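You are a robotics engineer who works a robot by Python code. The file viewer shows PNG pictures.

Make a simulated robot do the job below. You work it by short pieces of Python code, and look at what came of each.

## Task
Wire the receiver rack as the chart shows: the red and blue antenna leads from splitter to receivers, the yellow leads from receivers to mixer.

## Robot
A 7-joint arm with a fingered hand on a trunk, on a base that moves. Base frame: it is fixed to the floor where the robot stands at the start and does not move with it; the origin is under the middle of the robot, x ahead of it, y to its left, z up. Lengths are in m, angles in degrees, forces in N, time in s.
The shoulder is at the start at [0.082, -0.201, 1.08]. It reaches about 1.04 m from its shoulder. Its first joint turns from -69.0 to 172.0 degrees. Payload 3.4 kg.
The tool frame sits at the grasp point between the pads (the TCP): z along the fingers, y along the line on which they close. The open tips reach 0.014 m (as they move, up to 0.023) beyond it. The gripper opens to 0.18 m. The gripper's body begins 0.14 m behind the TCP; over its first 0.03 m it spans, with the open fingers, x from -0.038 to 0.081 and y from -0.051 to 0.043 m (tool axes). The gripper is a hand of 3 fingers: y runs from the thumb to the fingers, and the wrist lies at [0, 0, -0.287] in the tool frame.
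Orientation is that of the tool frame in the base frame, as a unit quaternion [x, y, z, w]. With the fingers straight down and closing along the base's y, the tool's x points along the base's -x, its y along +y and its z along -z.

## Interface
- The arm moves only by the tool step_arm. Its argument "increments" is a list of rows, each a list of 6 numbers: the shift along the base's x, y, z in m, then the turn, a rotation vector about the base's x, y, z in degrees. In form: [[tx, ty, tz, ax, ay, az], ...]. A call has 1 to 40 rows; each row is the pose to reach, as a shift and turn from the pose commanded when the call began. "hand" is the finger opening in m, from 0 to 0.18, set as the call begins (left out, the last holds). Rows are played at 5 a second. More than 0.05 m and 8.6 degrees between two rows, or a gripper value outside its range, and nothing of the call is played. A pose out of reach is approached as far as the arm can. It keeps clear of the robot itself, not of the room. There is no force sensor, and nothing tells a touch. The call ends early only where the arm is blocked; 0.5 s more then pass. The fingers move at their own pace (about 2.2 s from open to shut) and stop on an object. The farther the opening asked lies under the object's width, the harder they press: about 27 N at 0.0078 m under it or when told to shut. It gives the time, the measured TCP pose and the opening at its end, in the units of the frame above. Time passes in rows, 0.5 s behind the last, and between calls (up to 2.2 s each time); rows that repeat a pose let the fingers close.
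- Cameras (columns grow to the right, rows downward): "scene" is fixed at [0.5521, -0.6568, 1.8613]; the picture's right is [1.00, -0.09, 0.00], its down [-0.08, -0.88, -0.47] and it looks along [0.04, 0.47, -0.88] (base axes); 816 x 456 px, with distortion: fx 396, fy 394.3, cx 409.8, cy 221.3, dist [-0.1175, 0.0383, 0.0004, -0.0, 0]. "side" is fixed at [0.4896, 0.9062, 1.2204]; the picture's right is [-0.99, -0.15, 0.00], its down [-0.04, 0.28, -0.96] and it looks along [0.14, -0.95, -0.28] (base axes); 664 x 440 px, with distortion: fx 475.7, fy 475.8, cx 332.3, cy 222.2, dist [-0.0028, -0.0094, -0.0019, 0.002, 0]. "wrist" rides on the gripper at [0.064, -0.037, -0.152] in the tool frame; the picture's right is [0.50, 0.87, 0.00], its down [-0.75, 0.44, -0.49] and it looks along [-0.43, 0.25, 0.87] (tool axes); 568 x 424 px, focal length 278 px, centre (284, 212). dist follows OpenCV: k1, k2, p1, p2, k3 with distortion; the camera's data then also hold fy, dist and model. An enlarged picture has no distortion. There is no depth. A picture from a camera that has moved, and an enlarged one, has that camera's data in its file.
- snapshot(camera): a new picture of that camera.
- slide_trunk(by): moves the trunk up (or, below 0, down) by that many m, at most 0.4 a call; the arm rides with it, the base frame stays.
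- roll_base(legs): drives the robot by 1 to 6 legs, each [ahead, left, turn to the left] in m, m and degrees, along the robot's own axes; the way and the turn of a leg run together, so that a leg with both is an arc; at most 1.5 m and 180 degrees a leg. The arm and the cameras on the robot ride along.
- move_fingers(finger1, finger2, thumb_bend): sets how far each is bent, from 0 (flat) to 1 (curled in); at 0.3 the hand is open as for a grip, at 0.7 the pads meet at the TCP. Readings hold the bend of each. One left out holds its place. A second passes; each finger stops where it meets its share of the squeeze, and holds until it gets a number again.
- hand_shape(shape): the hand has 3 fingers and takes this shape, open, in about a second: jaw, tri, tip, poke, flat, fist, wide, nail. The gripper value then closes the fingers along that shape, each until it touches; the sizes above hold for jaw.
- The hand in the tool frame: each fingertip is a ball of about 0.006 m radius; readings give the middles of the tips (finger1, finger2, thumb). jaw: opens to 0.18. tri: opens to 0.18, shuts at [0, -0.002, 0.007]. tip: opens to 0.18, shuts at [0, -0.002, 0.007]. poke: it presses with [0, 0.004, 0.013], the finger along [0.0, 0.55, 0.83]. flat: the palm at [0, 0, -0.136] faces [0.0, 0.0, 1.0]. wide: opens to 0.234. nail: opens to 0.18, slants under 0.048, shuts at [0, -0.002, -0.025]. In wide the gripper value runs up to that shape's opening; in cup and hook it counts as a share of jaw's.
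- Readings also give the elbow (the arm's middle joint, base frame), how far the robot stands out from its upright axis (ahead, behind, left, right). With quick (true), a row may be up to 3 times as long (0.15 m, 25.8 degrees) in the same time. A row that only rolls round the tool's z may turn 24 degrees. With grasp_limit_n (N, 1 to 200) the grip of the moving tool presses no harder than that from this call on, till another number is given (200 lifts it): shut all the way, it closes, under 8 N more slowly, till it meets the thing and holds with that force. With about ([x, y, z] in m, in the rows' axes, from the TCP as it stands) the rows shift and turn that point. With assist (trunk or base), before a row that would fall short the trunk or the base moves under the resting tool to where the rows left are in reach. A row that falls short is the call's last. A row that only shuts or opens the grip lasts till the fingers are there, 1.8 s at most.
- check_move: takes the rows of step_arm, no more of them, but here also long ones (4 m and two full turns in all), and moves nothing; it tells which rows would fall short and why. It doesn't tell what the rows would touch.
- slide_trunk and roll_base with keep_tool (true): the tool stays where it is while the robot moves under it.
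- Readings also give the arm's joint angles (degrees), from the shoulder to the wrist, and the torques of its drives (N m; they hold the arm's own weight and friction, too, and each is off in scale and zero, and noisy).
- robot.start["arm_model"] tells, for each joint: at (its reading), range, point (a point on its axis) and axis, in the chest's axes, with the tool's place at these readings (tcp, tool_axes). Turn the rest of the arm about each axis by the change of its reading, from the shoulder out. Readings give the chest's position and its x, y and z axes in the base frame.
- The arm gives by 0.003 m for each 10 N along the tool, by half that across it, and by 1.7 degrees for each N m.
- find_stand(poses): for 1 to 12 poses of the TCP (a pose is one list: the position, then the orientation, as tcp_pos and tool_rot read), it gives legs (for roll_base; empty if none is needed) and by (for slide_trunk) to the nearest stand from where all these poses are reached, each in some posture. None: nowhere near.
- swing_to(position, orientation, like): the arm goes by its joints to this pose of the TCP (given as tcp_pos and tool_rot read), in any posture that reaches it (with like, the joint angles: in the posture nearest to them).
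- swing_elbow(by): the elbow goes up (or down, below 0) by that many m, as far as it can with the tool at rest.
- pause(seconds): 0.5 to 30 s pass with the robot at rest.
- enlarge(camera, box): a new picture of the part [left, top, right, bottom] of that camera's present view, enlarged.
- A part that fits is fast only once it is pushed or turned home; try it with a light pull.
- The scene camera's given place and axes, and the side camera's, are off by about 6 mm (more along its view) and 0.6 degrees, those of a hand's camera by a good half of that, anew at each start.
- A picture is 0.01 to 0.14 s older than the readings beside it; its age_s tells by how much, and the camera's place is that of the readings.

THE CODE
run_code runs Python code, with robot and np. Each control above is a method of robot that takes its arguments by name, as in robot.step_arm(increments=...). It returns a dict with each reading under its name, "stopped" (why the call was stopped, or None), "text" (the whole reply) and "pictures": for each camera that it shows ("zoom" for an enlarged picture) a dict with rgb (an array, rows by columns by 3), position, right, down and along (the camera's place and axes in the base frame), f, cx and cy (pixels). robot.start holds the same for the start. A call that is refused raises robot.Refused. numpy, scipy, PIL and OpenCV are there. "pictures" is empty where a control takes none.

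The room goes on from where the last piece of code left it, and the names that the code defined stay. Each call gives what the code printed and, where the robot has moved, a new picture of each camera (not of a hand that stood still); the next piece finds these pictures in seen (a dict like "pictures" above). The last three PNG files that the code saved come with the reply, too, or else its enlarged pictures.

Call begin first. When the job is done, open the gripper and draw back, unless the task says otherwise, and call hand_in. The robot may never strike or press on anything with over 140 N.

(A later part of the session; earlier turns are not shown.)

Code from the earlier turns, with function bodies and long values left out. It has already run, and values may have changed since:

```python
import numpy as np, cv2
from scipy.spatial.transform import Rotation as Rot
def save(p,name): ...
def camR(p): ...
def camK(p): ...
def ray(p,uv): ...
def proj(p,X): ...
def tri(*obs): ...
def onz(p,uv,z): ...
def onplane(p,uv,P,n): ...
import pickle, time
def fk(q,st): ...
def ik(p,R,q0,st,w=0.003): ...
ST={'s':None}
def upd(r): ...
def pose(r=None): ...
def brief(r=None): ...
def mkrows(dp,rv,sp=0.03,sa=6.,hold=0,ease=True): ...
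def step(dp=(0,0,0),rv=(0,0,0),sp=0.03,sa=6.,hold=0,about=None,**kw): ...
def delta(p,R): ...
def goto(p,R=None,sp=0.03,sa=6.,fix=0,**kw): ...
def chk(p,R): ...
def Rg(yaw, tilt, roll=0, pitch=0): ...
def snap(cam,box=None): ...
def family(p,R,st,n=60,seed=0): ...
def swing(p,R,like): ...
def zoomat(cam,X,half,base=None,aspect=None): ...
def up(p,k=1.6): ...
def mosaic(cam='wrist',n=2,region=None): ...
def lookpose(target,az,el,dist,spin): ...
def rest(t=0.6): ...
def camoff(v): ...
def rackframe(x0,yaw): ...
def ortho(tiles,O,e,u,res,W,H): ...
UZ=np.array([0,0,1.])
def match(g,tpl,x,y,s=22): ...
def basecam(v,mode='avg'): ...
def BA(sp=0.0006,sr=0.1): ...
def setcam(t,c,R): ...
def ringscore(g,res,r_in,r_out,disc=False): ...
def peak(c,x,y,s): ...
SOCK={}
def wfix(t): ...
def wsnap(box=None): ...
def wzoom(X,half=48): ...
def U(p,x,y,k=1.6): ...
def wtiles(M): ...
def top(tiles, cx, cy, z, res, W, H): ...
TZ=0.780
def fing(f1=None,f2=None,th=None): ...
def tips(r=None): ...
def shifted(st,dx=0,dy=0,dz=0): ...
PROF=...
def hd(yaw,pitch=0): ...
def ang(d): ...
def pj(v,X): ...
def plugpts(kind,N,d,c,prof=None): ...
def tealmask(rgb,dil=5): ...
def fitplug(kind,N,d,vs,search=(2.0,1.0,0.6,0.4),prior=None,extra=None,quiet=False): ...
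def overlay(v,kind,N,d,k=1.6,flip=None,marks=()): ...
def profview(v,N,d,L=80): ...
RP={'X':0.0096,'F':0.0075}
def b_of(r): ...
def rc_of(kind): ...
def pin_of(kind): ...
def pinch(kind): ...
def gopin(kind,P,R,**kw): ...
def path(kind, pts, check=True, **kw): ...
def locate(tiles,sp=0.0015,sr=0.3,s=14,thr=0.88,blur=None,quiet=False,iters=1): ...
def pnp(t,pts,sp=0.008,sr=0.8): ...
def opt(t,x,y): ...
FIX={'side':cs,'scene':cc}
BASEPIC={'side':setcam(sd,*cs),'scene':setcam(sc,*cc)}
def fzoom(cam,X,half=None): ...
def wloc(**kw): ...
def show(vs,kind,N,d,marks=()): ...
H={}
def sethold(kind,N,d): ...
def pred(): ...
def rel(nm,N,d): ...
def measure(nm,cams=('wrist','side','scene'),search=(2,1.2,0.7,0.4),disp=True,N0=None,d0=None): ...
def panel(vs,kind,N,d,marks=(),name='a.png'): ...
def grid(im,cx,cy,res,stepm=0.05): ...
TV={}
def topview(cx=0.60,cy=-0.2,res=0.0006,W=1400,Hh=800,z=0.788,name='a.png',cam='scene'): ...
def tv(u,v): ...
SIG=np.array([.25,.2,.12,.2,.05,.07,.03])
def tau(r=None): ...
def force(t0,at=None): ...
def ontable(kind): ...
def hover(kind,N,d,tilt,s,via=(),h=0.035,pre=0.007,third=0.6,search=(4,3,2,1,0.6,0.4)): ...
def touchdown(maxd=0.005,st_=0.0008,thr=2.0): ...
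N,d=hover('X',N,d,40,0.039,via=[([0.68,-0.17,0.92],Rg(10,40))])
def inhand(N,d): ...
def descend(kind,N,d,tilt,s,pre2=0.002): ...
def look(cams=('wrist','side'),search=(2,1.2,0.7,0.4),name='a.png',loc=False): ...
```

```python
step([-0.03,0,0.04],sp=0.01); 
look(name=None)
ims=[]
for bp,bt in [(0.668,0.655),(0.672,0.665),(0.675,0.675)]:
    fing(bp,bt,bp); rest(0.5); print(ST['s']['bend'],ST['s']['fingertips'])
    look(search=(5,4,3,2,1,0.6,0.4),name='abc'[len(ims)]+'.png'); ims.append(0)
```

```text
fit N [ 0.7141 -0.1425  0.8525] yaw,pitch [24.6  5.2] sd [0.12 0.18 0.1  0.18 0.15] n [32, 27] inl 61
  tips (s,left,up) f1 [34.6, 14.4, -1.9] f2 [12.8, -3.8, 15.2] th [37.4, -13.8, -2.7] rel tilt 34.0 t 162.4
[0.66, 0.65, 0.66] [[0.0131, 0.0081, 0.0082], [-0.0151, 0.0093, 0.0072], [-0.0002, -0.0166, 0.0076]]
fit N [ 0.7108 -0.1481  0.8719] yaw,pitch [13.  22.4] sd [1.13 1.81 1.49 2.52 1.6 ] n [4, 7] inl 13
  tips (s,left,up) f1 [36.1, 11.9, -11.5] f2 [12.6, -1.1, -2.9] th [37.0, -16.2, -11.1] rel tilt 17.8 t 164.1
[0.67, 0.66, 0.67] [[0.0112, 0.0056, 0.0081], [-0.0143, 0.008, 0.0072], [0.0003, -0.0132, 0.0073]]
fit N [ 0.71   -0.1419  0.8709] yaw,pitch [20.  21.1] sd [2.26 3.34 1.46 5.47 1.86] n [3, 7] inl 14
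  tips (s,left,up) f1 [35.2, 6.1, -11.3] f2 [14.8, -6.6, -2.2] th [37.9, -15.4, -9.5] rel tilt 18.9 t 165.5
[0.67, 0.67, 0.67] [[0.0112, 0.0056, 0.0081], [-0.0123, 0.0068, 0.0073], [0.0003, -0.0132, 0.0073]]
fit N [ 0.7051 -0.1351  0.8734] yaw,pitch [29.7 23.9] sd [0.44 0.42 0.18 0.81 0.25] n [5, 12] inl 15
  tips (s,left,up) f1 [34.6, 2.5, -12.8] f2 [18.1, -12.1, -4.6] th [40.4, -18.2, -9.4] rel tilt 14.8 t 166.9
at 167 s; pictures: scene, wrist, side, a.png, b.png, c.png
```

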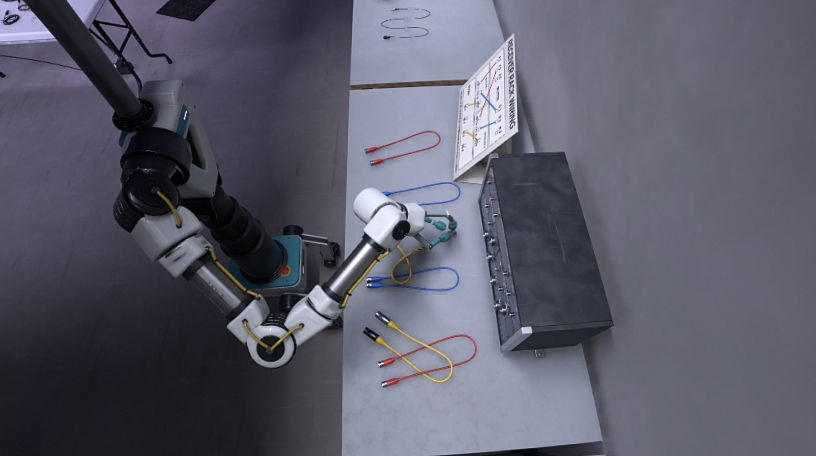

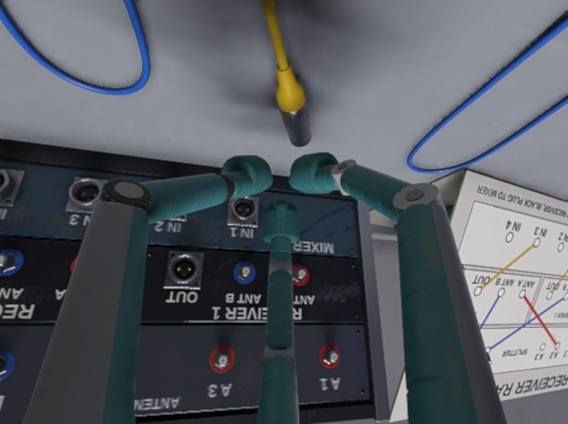

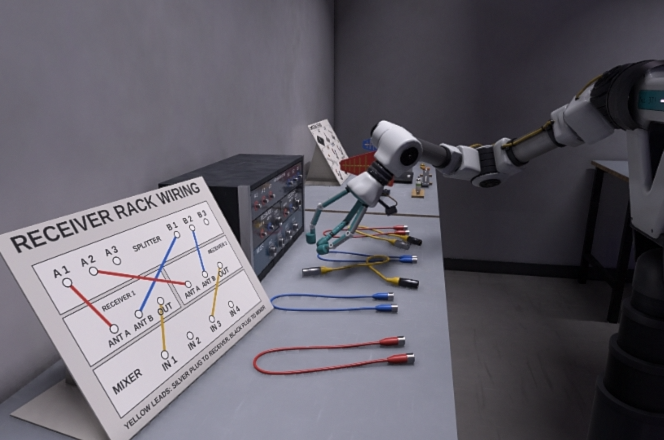

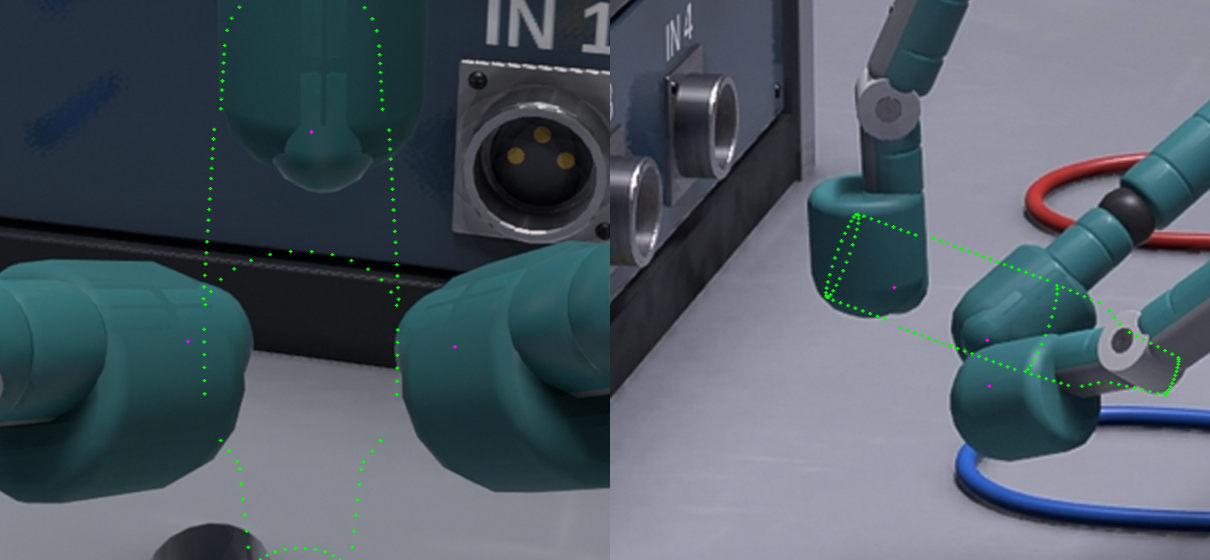

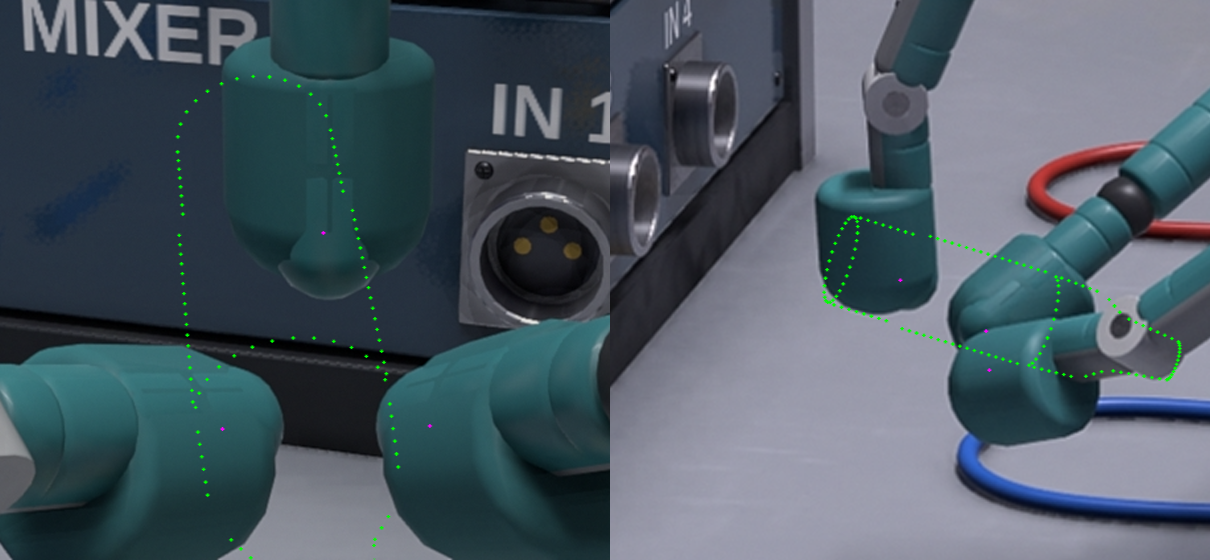

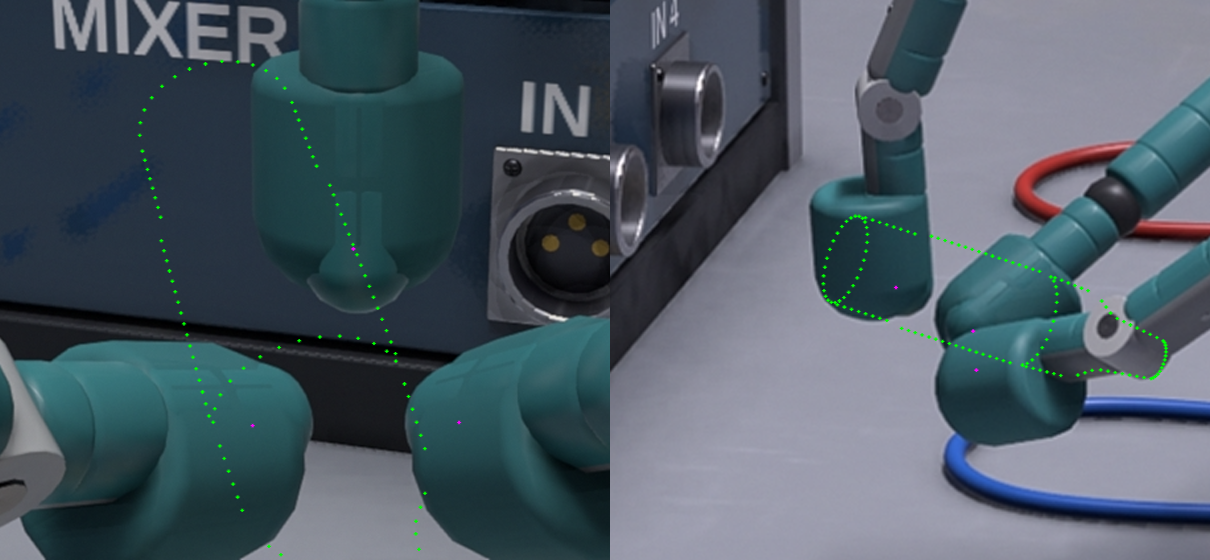

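```python
z=wsnap([224,50,364,155]);zs=fzoom('side',[0.69,-0.14,0.79])
N=onz(wsnap(),(301,138),0.7896);B=onz(wsnap(),(283,70),0.7896);d=N-B;d/=np.linalg.norm(d);print(N,ang(d),np.linalg.norm(N-B))
N,d=fitplug('X',N,d,[z,zs],search=(5,4,3,2,1,.5),extra=ontable('X'))
N,d=hover('X',N,d,48,0.039,third=0.63)
```

```text
[ 0.7197 -0.1327  0.7896] (np.float64(24.95000598526622), np.float64(0.0)) 0.06988156376442899
fit N [ 0.7199 -0.1331  0.7866] yaw,pitch [23.9 -2.8] sd [0.07 0.07 0.12 0.09 0.15] n [54, 41] inl 81
t 169.6 tcp [0.6858, -0.1503, 0.8366] q [42.2, 48.6, -42.2, 102.7, -133.0, 53.7, 136.9] bend [0.61, 0.63, 0.61] stopped None
fit N [ 0.7178 -0.1349  0.7905] yaw,pitch [24.2  0.8] sd [0.43 0.18 0.19 0.06 0.14] n [62] inl 66
at 170 s; pictures: scene, wrist, side, a.png
```

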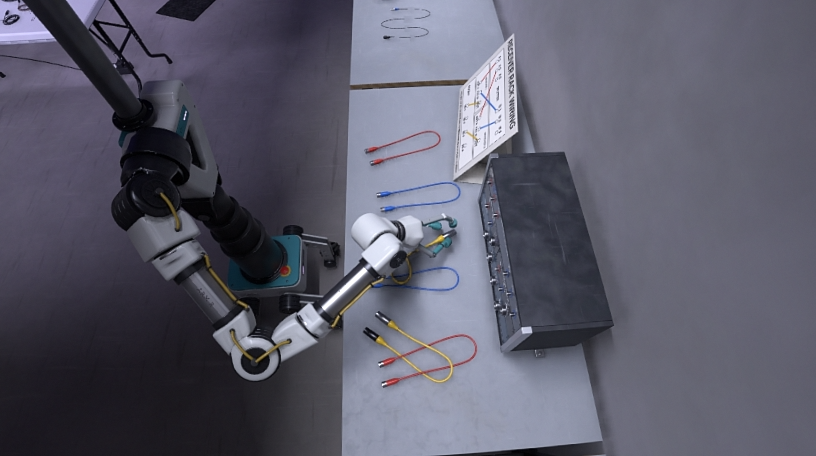

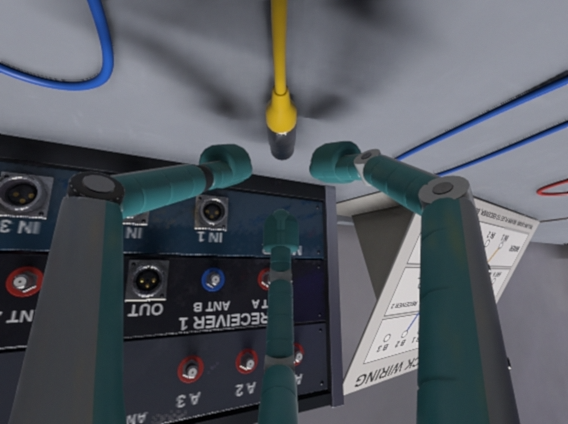

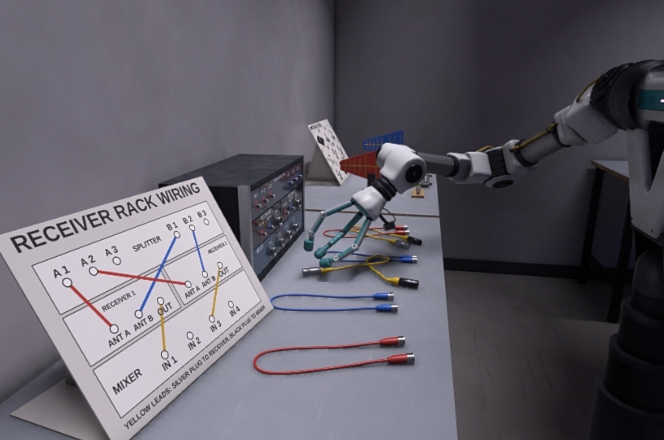

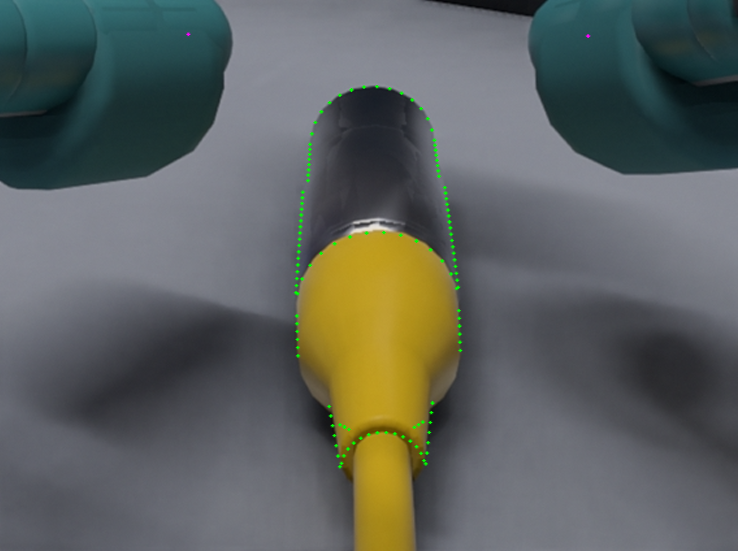

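```python
def ft(): 
    r=ST['s'];t=np.array(r['fingertips']);print('  t',r['clock'],r['bend'],(t*1e3).round(1).tolist(),'pair',round(np.linalg.norm(t[0]-t[2])*1e3,1),'h',((tips()[:,2]-TZ)*1e3).round(1))
fing(None,0.645,None)
descend('X',N,d,48,0.039,pre2=0.003); ft()
za=wzoom(N-d*0.03,64)
fing(0.675,None,0.675); ft()
for i in range(3): rest(0.5); ft()
sethold('X',N,d)
look(search=(3,2,1,.6,.4),name='a.png')
step([0,0,0.015],sp=0.005); rest(); ft()
look(search=(3,2,1,.6,.4),name='b.png')
```

```text
down 3.2 F [0.8 1.  3.7] tips h [ 9.4 32.8  8.1]
  t 177.7 [0.63, 0.64, 0.65] [[18.9, 11.0, 7.3], [-16.9, 10.3, 6.6], [0.2, -20.6, 9.9]] pair 36.8 h [ 9.4 32.8  8.1]
  t 179.0 [0.68, 0.64, 0.62] [[10.9, 2.1, 7.4], [-16.9, 10.3, 6.6], [-0.2, -20.7, 5.7]] pair 25.4 h [ 8.3 29.9  8.1]
  t 179.7 [0.68, 0.64, 0.62] [[10.9, 2.1, 7.4], [-16.9, 10.3, 6.6], [-0.2, -20.7, 5.7]] pair 25.4 h [ 8.2 29.8  8. ]
  t 180.4 [0.68, 0.64, 0.62] [[10.9, 2.1, 7.4], [-16.9, 10.3, 6.6], [-0.2, -20.7, 5.7]] pair 25.4 h [ 8.2 29.8  8. ]
  t 181.1 [0.68, 0.64, 0.62] [[10.9, 2.1, 7.4], [-16.9, 10.3, 6.6], [-0.2, -20.7, 5.7]] pair 25.4 h [ 8.1 29.7  7.9]
fit N [ 0.7182 -0.1342  0.7901] yaw,pitch [26.3  0.8] sd [0.1  0.19 0.12 0.19 0.13] n [8, 32] inl 34
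  tips (s,left,up) f1 [38.3, 7.9, -1.5] f2 [20.2, 0.5, 19.9] th [41.7, -17.2, -1.7] rel tilt 47.6 t 181.1
  t 185.8 [0.69, 0.64, 0.62] [[11.4, 0.1, 7.0], [-16.9, 10.3, 6.6], [0.7, -22.3, 5.5]] pair 24.9 h [22.5 44.9 22.1]
fit N [ 0.7214 -0.135   0.8051] yaw,pitch [25.   1.9] sd [0.24 0.76 0.31 0.66 0.3 ] n [6, 23] inl 27
  tips (s,left,up) f1 [41.1, 8.0, -1.2] f2 [21.0, 2.4, 20.5] th [43.8, -16.8, -1.6] rel tilt 46.5 t 185.8
at 186 s; pictures: scene, wrist, side, a.png, b.png
```

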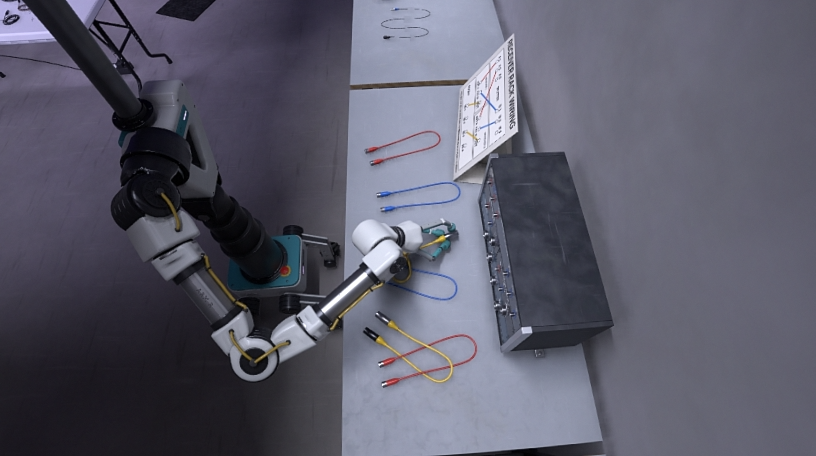

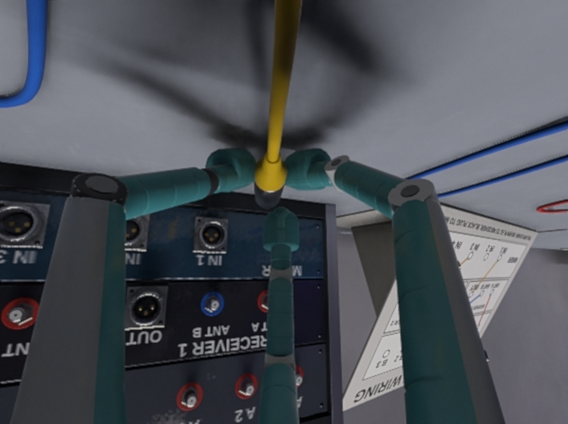

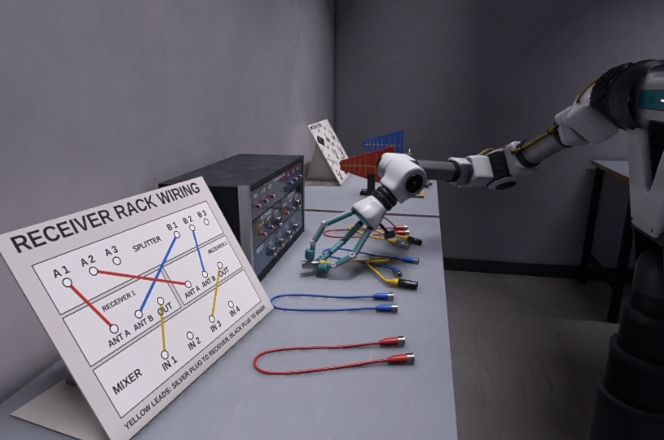

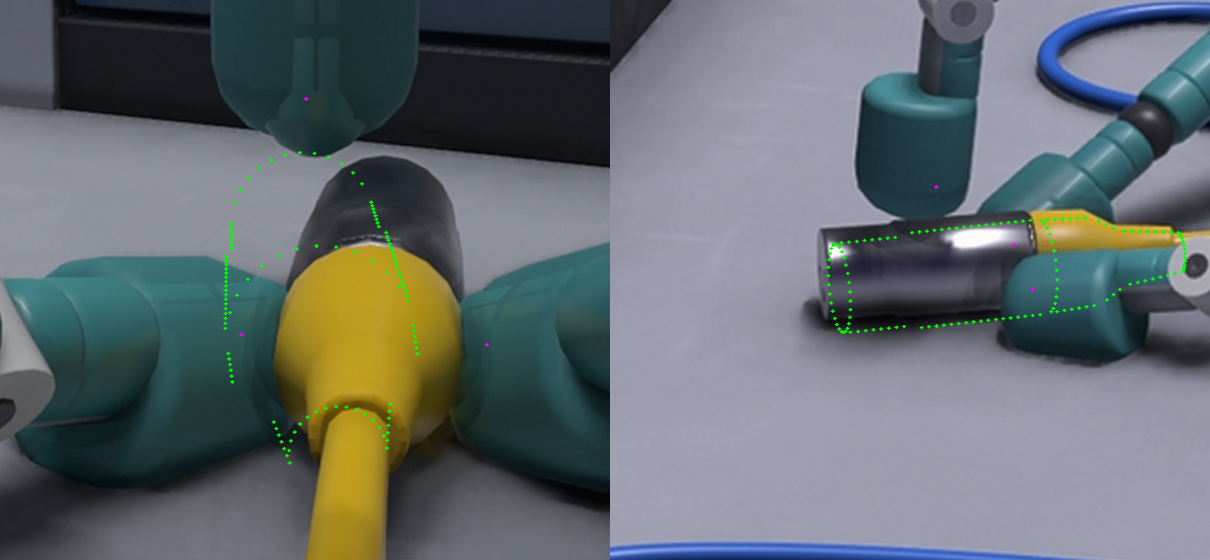

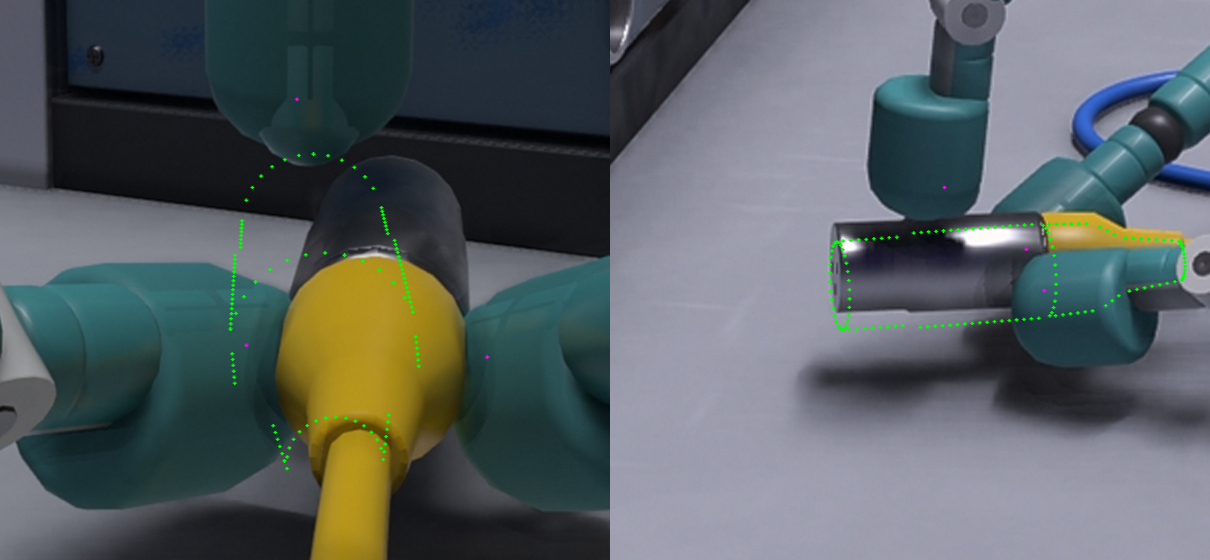

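```python
def coarse(kind,N,d,vs,span=(0.005,0.007,0.005,14,12),n=2500,seed=0,col=None):
    rng=np.random.default_rng(seed);y0,p0=ang(d);lat=np.cross(UZ,d);lat/=np.linalg.norm(lat);upv=np.cross(d,lat);sc_=PROF[kind]['L']*0.00055
    pre=[]
    for v in vs:
        ppm=v['f']/np.linalg.norm(np.array(v['position'])-N)/1000
        rgb=np.asarray(v['rgb']).astype(np.float32);m=tealmask(v['rgb'],2)
        im=cv2.GaussianBlur(rgb,(0,0),1.2);gx=cv2.Sobel(im,cv2.CV_32F,1,0)/8;gy=cv2.Sobel(im,cv2.CV_32F,0,1)/8
        a=(gx*gx).sum(2);b=(gx*gy).sum(2);c=(gy*gy).sum(2);mag=np.sqrt(a+c)+1e-6;wgt=np.minimum(mag,8)/8/mag**2*(~m)
        J=np.dstack([(a-c)*wgt,2*b*wgt]);sg=max(1.,0.6*ppm);J=cv2.GaussianBlur(J,(0,0),sg)*sg
        pre.append((v,J,camR(v),np.array(v['position'])))
    def mk(x):
        dd=hd(y0+x[3],p0+x[4]);C=N-d*sc_+x[0]*d+x[1]*lat+x[2]*upv;return C+dd*sc_,dd
    base=[plugpts(kind,N,d,c) for v,J,R,c in pre]
    def score(x):
        NN,dd=mk(x);ax=np.cross(d,dd);Rm=Rot.from_rotvec(ax).as_matrix();s=0
        for (v,J,R,c),(X,T,I) in zip(pre,base):
            k=I[:,1]>0;Xc=((X[k]-N)@Rm.T+NN-c)@R;Tc=T[k]@Rm.T@R
            u=Xc[:,:2]/Xc[:,2:];t=Tc[:,:2]-u*Tc[:,2:];t/=np.linalg.norm(t,axis=1)[:,None]+1e-9
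            px=(u[:,0]*v['f']+v['cx']).astype(int);py=(u[:,1]*v['f']+v['cy']).astype(int);ok=(px>=0)&(px<J.shape[1])&(py>=0)&(py<J.shape[0])
            j=J[py[ok],px[ok]];t=t[ok];s+=np.clip(j[:,0]*(t[:,1]**2-t[:,0]**2)-2*j[:,1]*t[:,0]*t[:,1],-0.3,1.2).sum()
        return s
    sp=np.array(span);X=rng.uniform(-1,1,(n,5))*sp;X[0]=0;S=np.array([score(x) for x in X])
    for it,f_ in enumerate([0.25,0.15,0.08,0.04]):
        top_=X[np.argsort(-S)[:20]];X2=np.repeat(top_,30,0)+rng.normal(0,1,(600,5))*sp*f_;X=np.vstack([X,X2]);S=np.r_[S,[score(x) for x in X2]]
    return mk(X[S.argmax()])
def look(cams=('wrist','side','scene'),name='a.png',loc=False,wide=True,nm=None,span=(0.005,0.007,0.005,14,12)):
    N,d=pred();kind=H['kind'];ctr=N-d*PROF[kind]['L']*0.00035
    vs=[(setcam(wzoom(ctr,64),*wloc(quiet=False)[0]) if loc else wzoom(ctr,64)) if c=='wrist' else fzoom(c,ctr) for c in cams]
    if wide: N,d=coarse(kind,N,d,vs,span)
    N,d=fitplug(kind,N,d,vs,search=(1.5,1,0.6,0.4));sethold(kind,N,d);inhand(N,d);H['vs']=vs;H['last']=(N,d)
    if nm: print(nm,{k:float(v) for k,v in rel(nm,N,d).items()})
    if name: panel(vs,kind,N,d,[tips()]+([SOCK[nm]] if nm else []),name)
    return N,d
t=time.time();look(loc=True);print(time.time()-t)
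```

```text
locate n 10 corr [-0.2   0.24  0.55  0.04 -0.09 -0.03] med res mm 0.013
fit N [ 0.7243 -0.1448  0.8051] yaw,pitch [18.4  1.4] sd [0.04 0.04 0.07 0.07 0.12] n [37, 57, 58] inl 119
  tips (s,left,up) f1 [41.4, 13.4, -1.6] f2 [21.1, 10.1, 20.3] th [41.3, -11.5, -2.1] rel tilt 46.7 t 185.8
19.673803567886353
at 186 s; pictures: a.png
```

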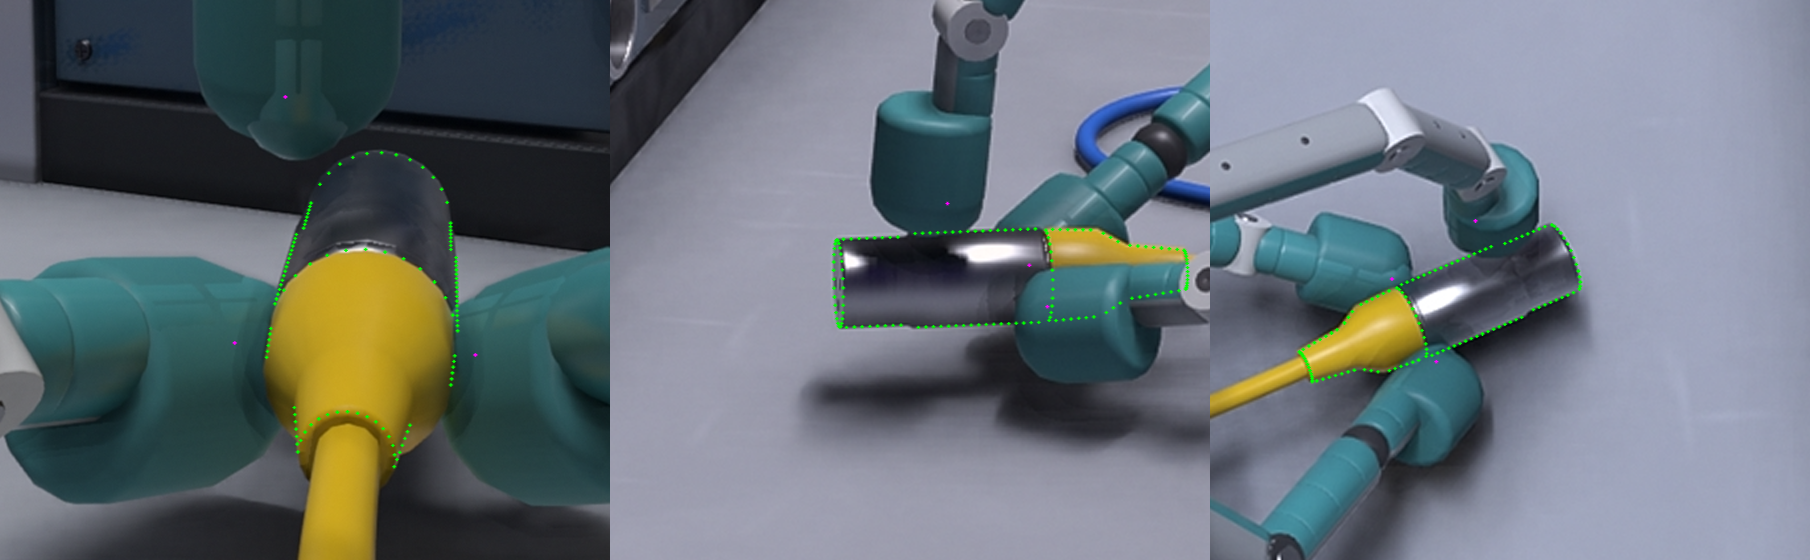

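```python
def movenose(Nt,dt,roll=0,sp=0.015,sa=4.,check=True,hold=0,cur=None):
    N,d=cur or pred();p,R=pose();dt=np.array(dt,float);dt/=np.linalg.norm(dt)
    y0,p0=ang(d);y1,p1=ang(dt)
    A=Rot.from_euler('ZYX',[y1,-p1,roll],degrees=True)*Rot.from_euler('ZY',[y0,-p0],degrees=True).inv()
    rv=np.degrees(A.as_rotvec());dp=np.array(Nt)-N
    if check and (np.linalg.norm(dp)>0.01 or np.linalg.norm(rv)>2):
        c=robot.check_move(increments=mkrows(dp,rv,sp,sa)[:40],about=[float(x) for x in N-p])['text'].split('\n')[0]
        if 'every row' not in c: print('NOT MOVED',c);return None
    return step(dp,rv,sp,sa,hold=hold,about=N-p)
def face(v,N,d,res=0.0001,n=300):
    lat=np.cross(UZ,d);lat/=np.linalg.norm(lat);upv=np.cross(d,lat)
    return ortho([v],N,lat,upv,res,n,n)
movenose([0.73,-0.13,0.88],hd(50)); rest(); brief(); ft()
N,d=look(cams=('wrist','side'))
save(cv2.resize(face(H['vs'][1],N,d),None,fx=2,fy=2),'b.png')
```

```text
t 189.1 tcp [0.698, -0.1565, 0.8906] q [51.1, 48.1, -43.2, 81.2, -88.7, 59.3, 77.2] bend [0.69, 0.64, 0.62] stopped None
  t 189.1 [0.69, 0.64, 0.62] [[10.3, 0.9, 6.1], [-16.9, 10.3, 6.6], [0.1, -22.8, 6.0]] pair 25.8 h [100.3 120.6  98. ]
fit N [ 0.7299 -0.1305  0.8829] yaw,pitch [49.   4.3] sd [0.04 0.08 0.05 0.06 0.06] n [44, 55] inl 102
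  tips (s,left,up) f1 [42.6, 12.7, 0.6] f2 [21.1, 9.6, 19.4] th [41.8, -13.0, -1.7] rel tilt 42.5 t 189.1
at 190 s; pictures: scene, wrist, side, a.png, b.png
```

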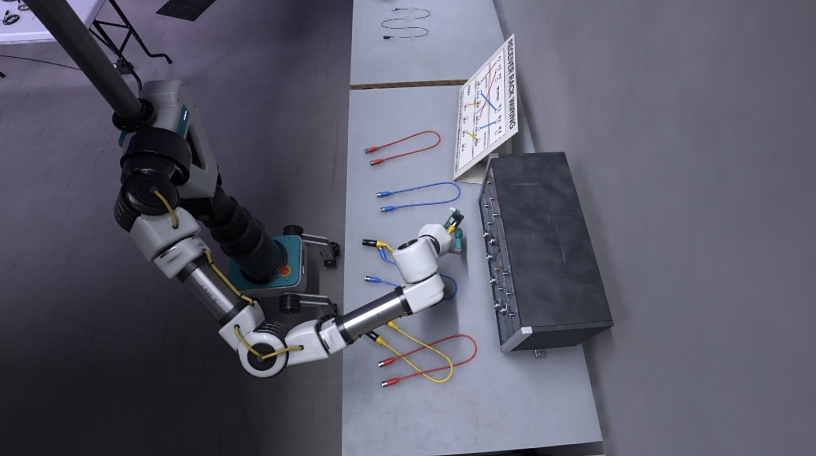

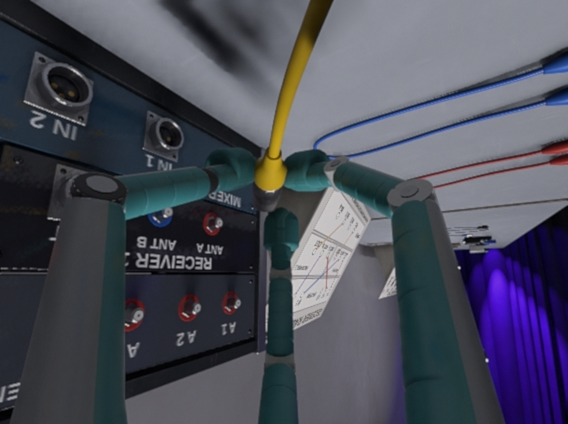

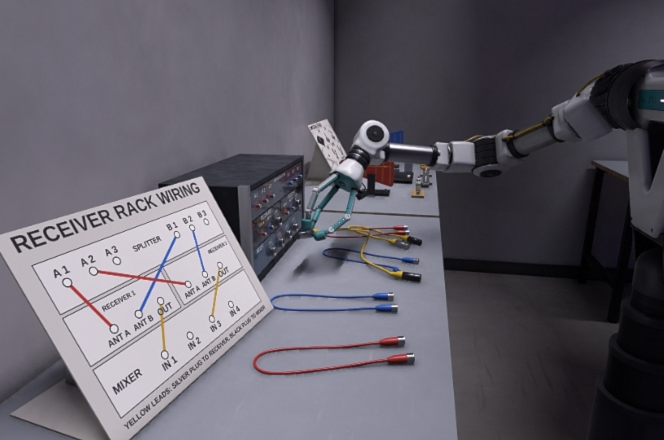

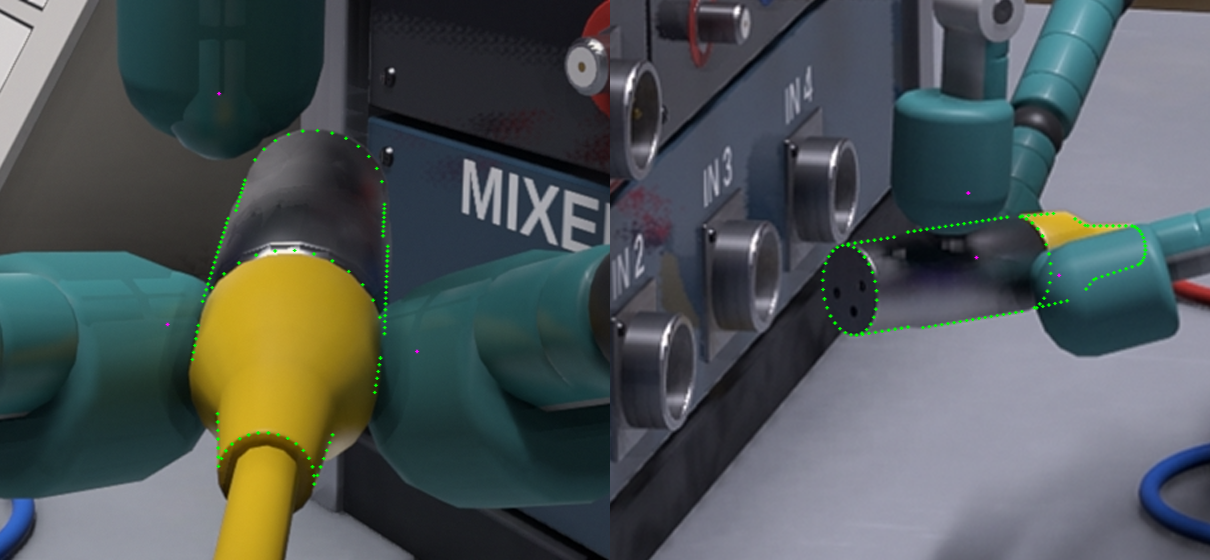

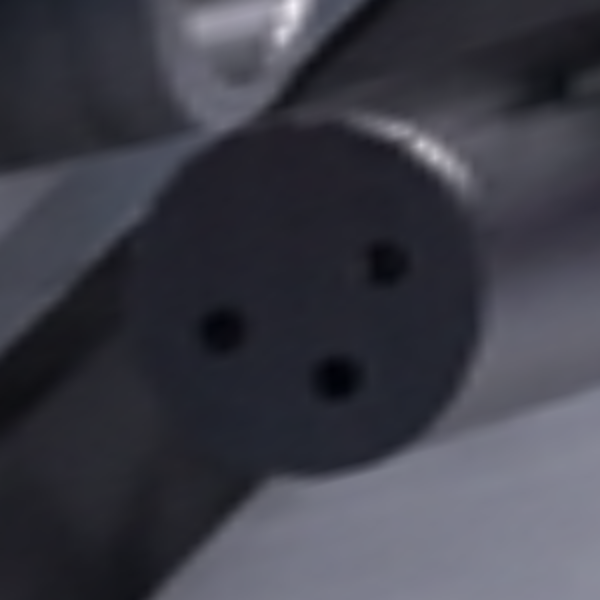

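```python
movenose([0.73,-0.06,0.87],hd(0)); rest(); brief(); ft()
_=topview(0.58,-0.2,0.0005,1100,900)
save(fzoom('side',[0.55,-0.2,0.81],90),'b.png')
```

```text
t 194.8 tcp [0.6906, -0.0526, 0.8795] q [57.5, 31.7, -52.2, 104.1, -149.0, 81.6, 166.4] bend [0.69, 0.64, 0.62] stopped None
  t 194.8 [0.69, 0.64, 0.62] [[10.3, 0.9, 6.1], [-16.9, 10.3, 6.6], [0.1, -22.8, 6.0]] pair 25.8 h [ 89.3 108.1  87.1]
at 195 s; pictures: scene, wrist, side, a.png, b.png
```

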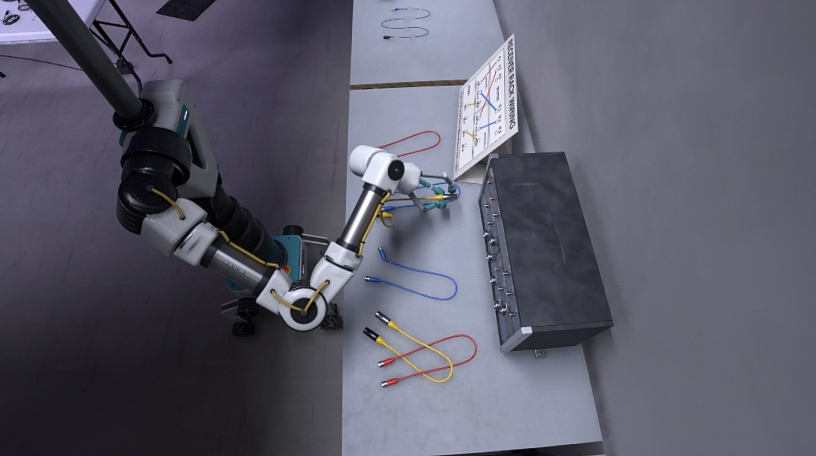

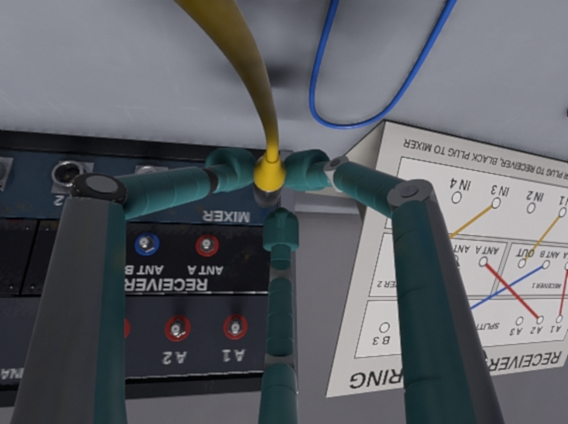

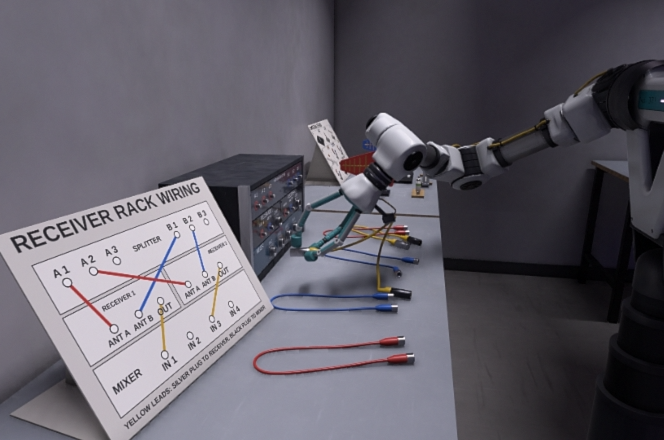

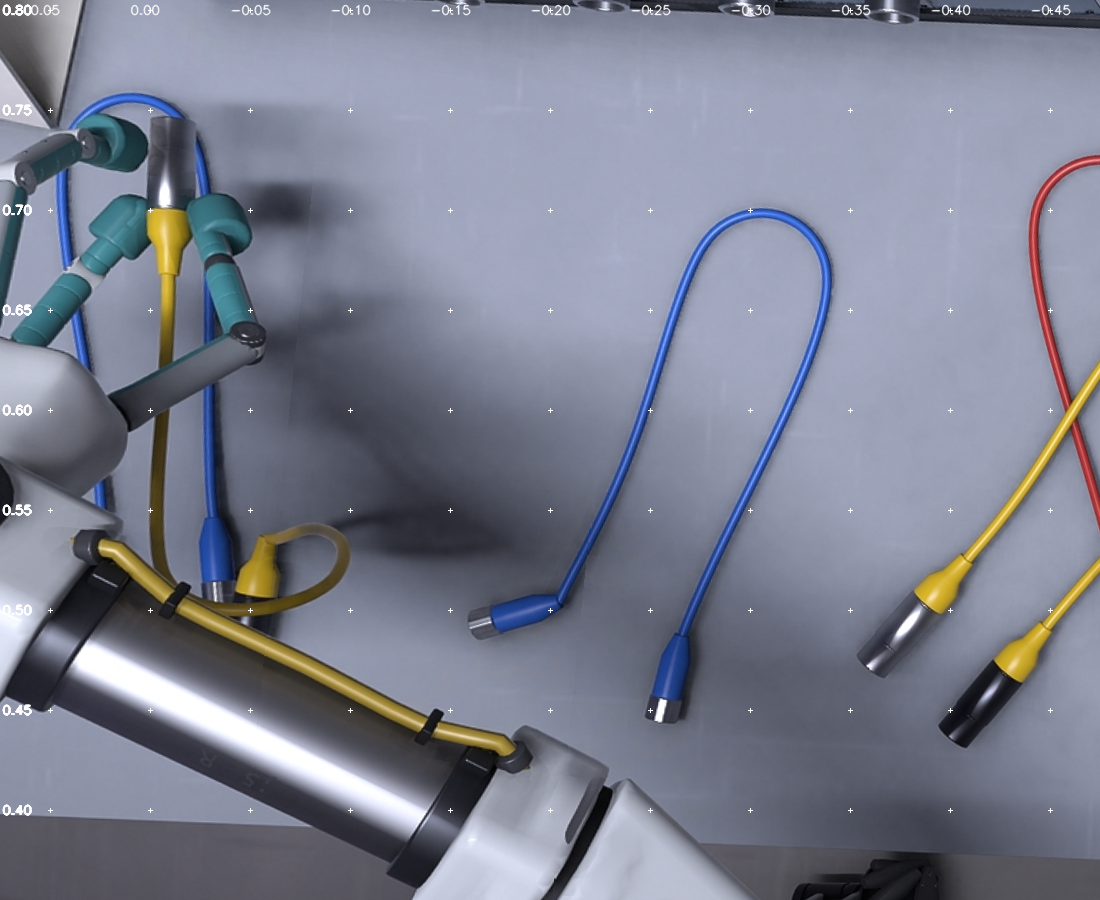

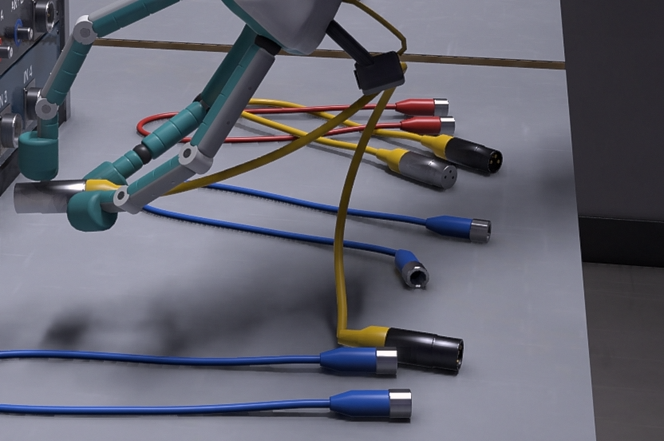

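```python
movenose([0.745,-0.21,0.85],hd(0),sp=0.012); brief()
N,d=look(cams=('wrist','side'),name=None)
movenose([0.745,-0.21,0.7925],hd(0),sp=0.008); rest(); ft()
fing(0.6,0.6,0.6); rest(1.0)
step([-0.02,0,0.10],sp=0.012); goto([0.66,-0.02,1.02],Rg(20,30)); rest()
_=topview(0.58,-0.2,0.0005,1100,900)
save(fzoom('side',[0.6,-0.15,0.81],110),'b.png')
```

```text
t 198.6 tcp [0.7038, -0.2036, 0.8614] q [52.2, 49.1, -47.3, 101.8, -137.6, 66.7, 155.4] bend [0.69, 0.64, 0.62] stopped None
fit N [ 0.7444 -0.2109  0.8513] yaw,pitch [0.7 1. ] sd [0.06 0.06 0.07 0.07 0.09] n [45, 33] inl 69
  tips (s,left,up) f1 [43.2, 13.6, 0.7] f2 [21.3, 10.2, 19.1] th [42.7, -12.1, -1.6] rel tilt 41.4 t 198.6
  t 202.6 [0.69, 0.64, 0.62] [[10.3, 0.9, 6.1], [-16.9, 10.3, 6.6], [0.1, -22.8, 6.0]] pair 25.8 h [12.8 31.3 10.5]
at 211 s; pictures: scene, wrist, side, a.png, b.png
```

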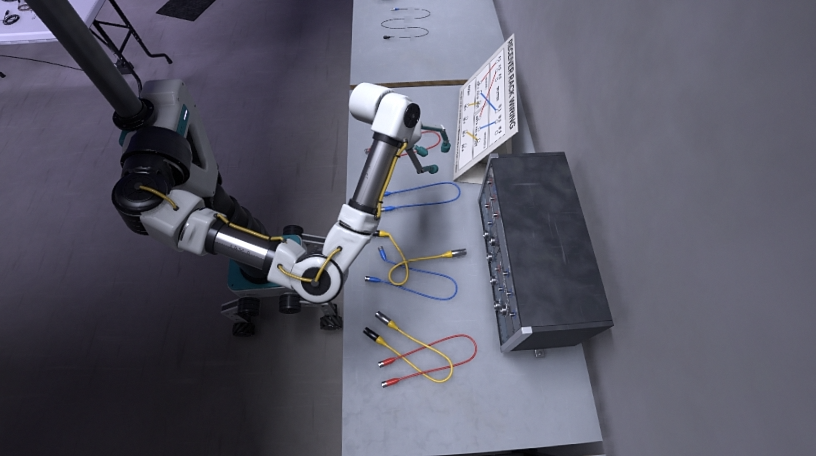

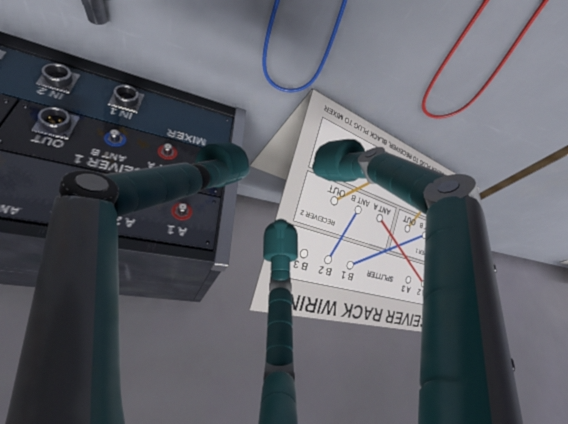

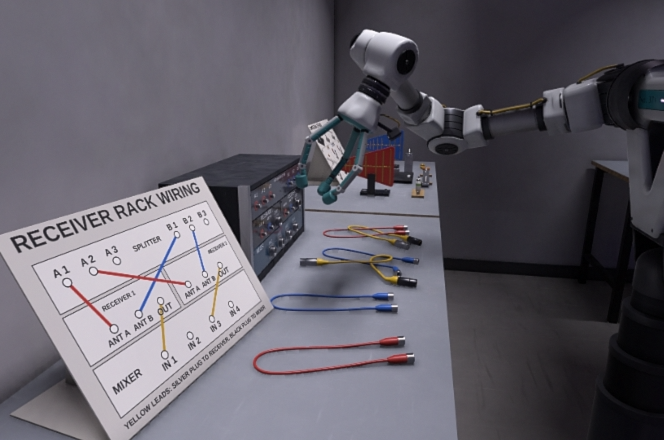

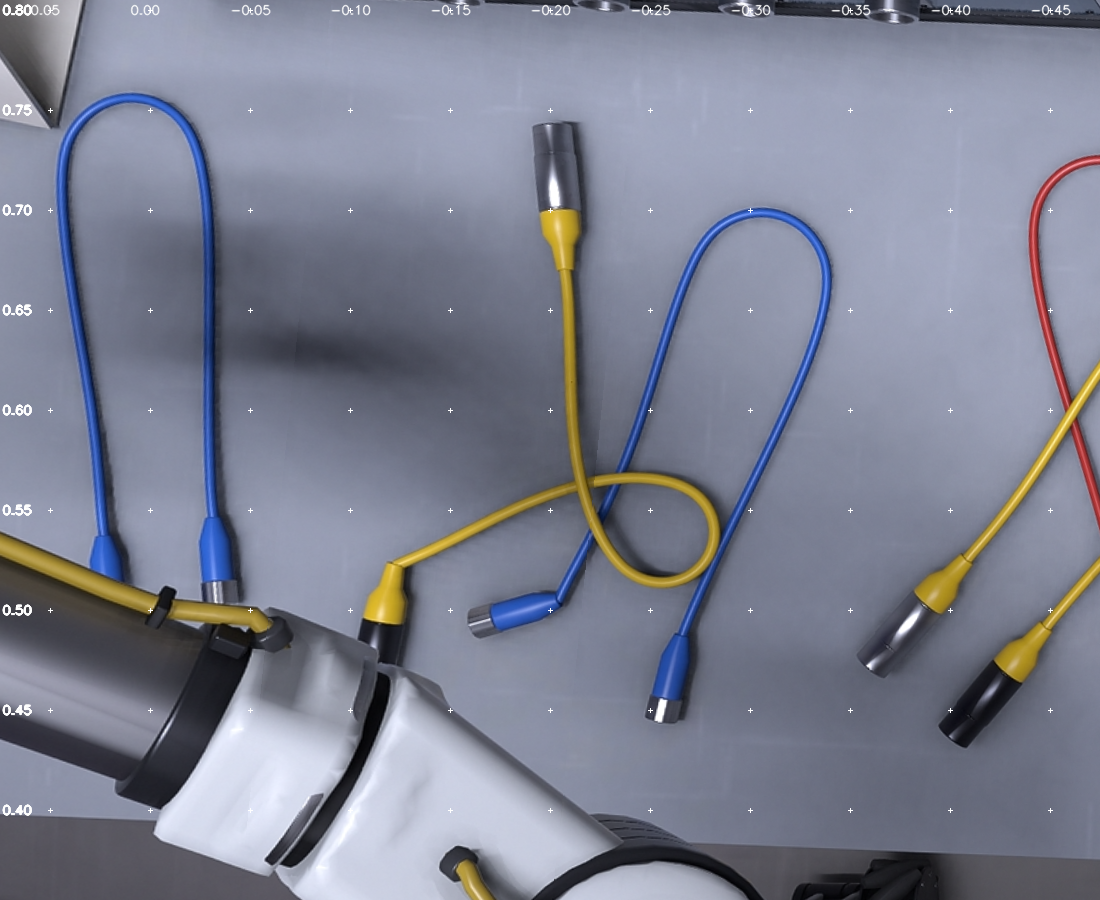

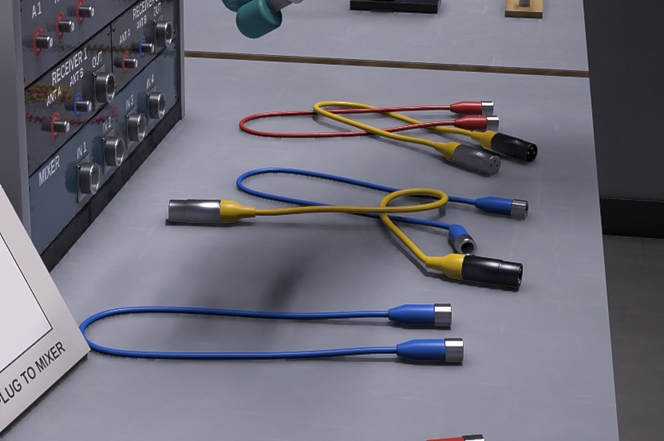

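```python
B=tv(394,565);d=tv(381,660)-B;d/=np.linalg.norm(d);N=B+d*0.072;N[2]=0.7896;print(N,ang(d))
N,d=hover('X',N,d,42,0.039,third=0.635,via=[([0.56,-0.08,0.95],Rg(90,30)),([0.50,-0.115,0.90],Rg(ang(d)[0],38))])
```

```text
[ 0.4512 -0.1122  0.7896] (np.float64(172.20792192178158), np.float64(0.0))
t 219.5 tcp [0.4905, -0.117, 0.838] q [84.9, 26.1, -102.5, 56.6, -62.2, 105.4, -21.7] bend [0.61, 0.63, 0.62] stopped None
fit N [ 0.4559 -0.1091  0.7906] yaw,pitch [167.9   0.6] sd [0.39 0.07 0.21 0.06 0.15] n [73] inl 77
at 219 s; pictures: scene, wrist, side, a.png
```

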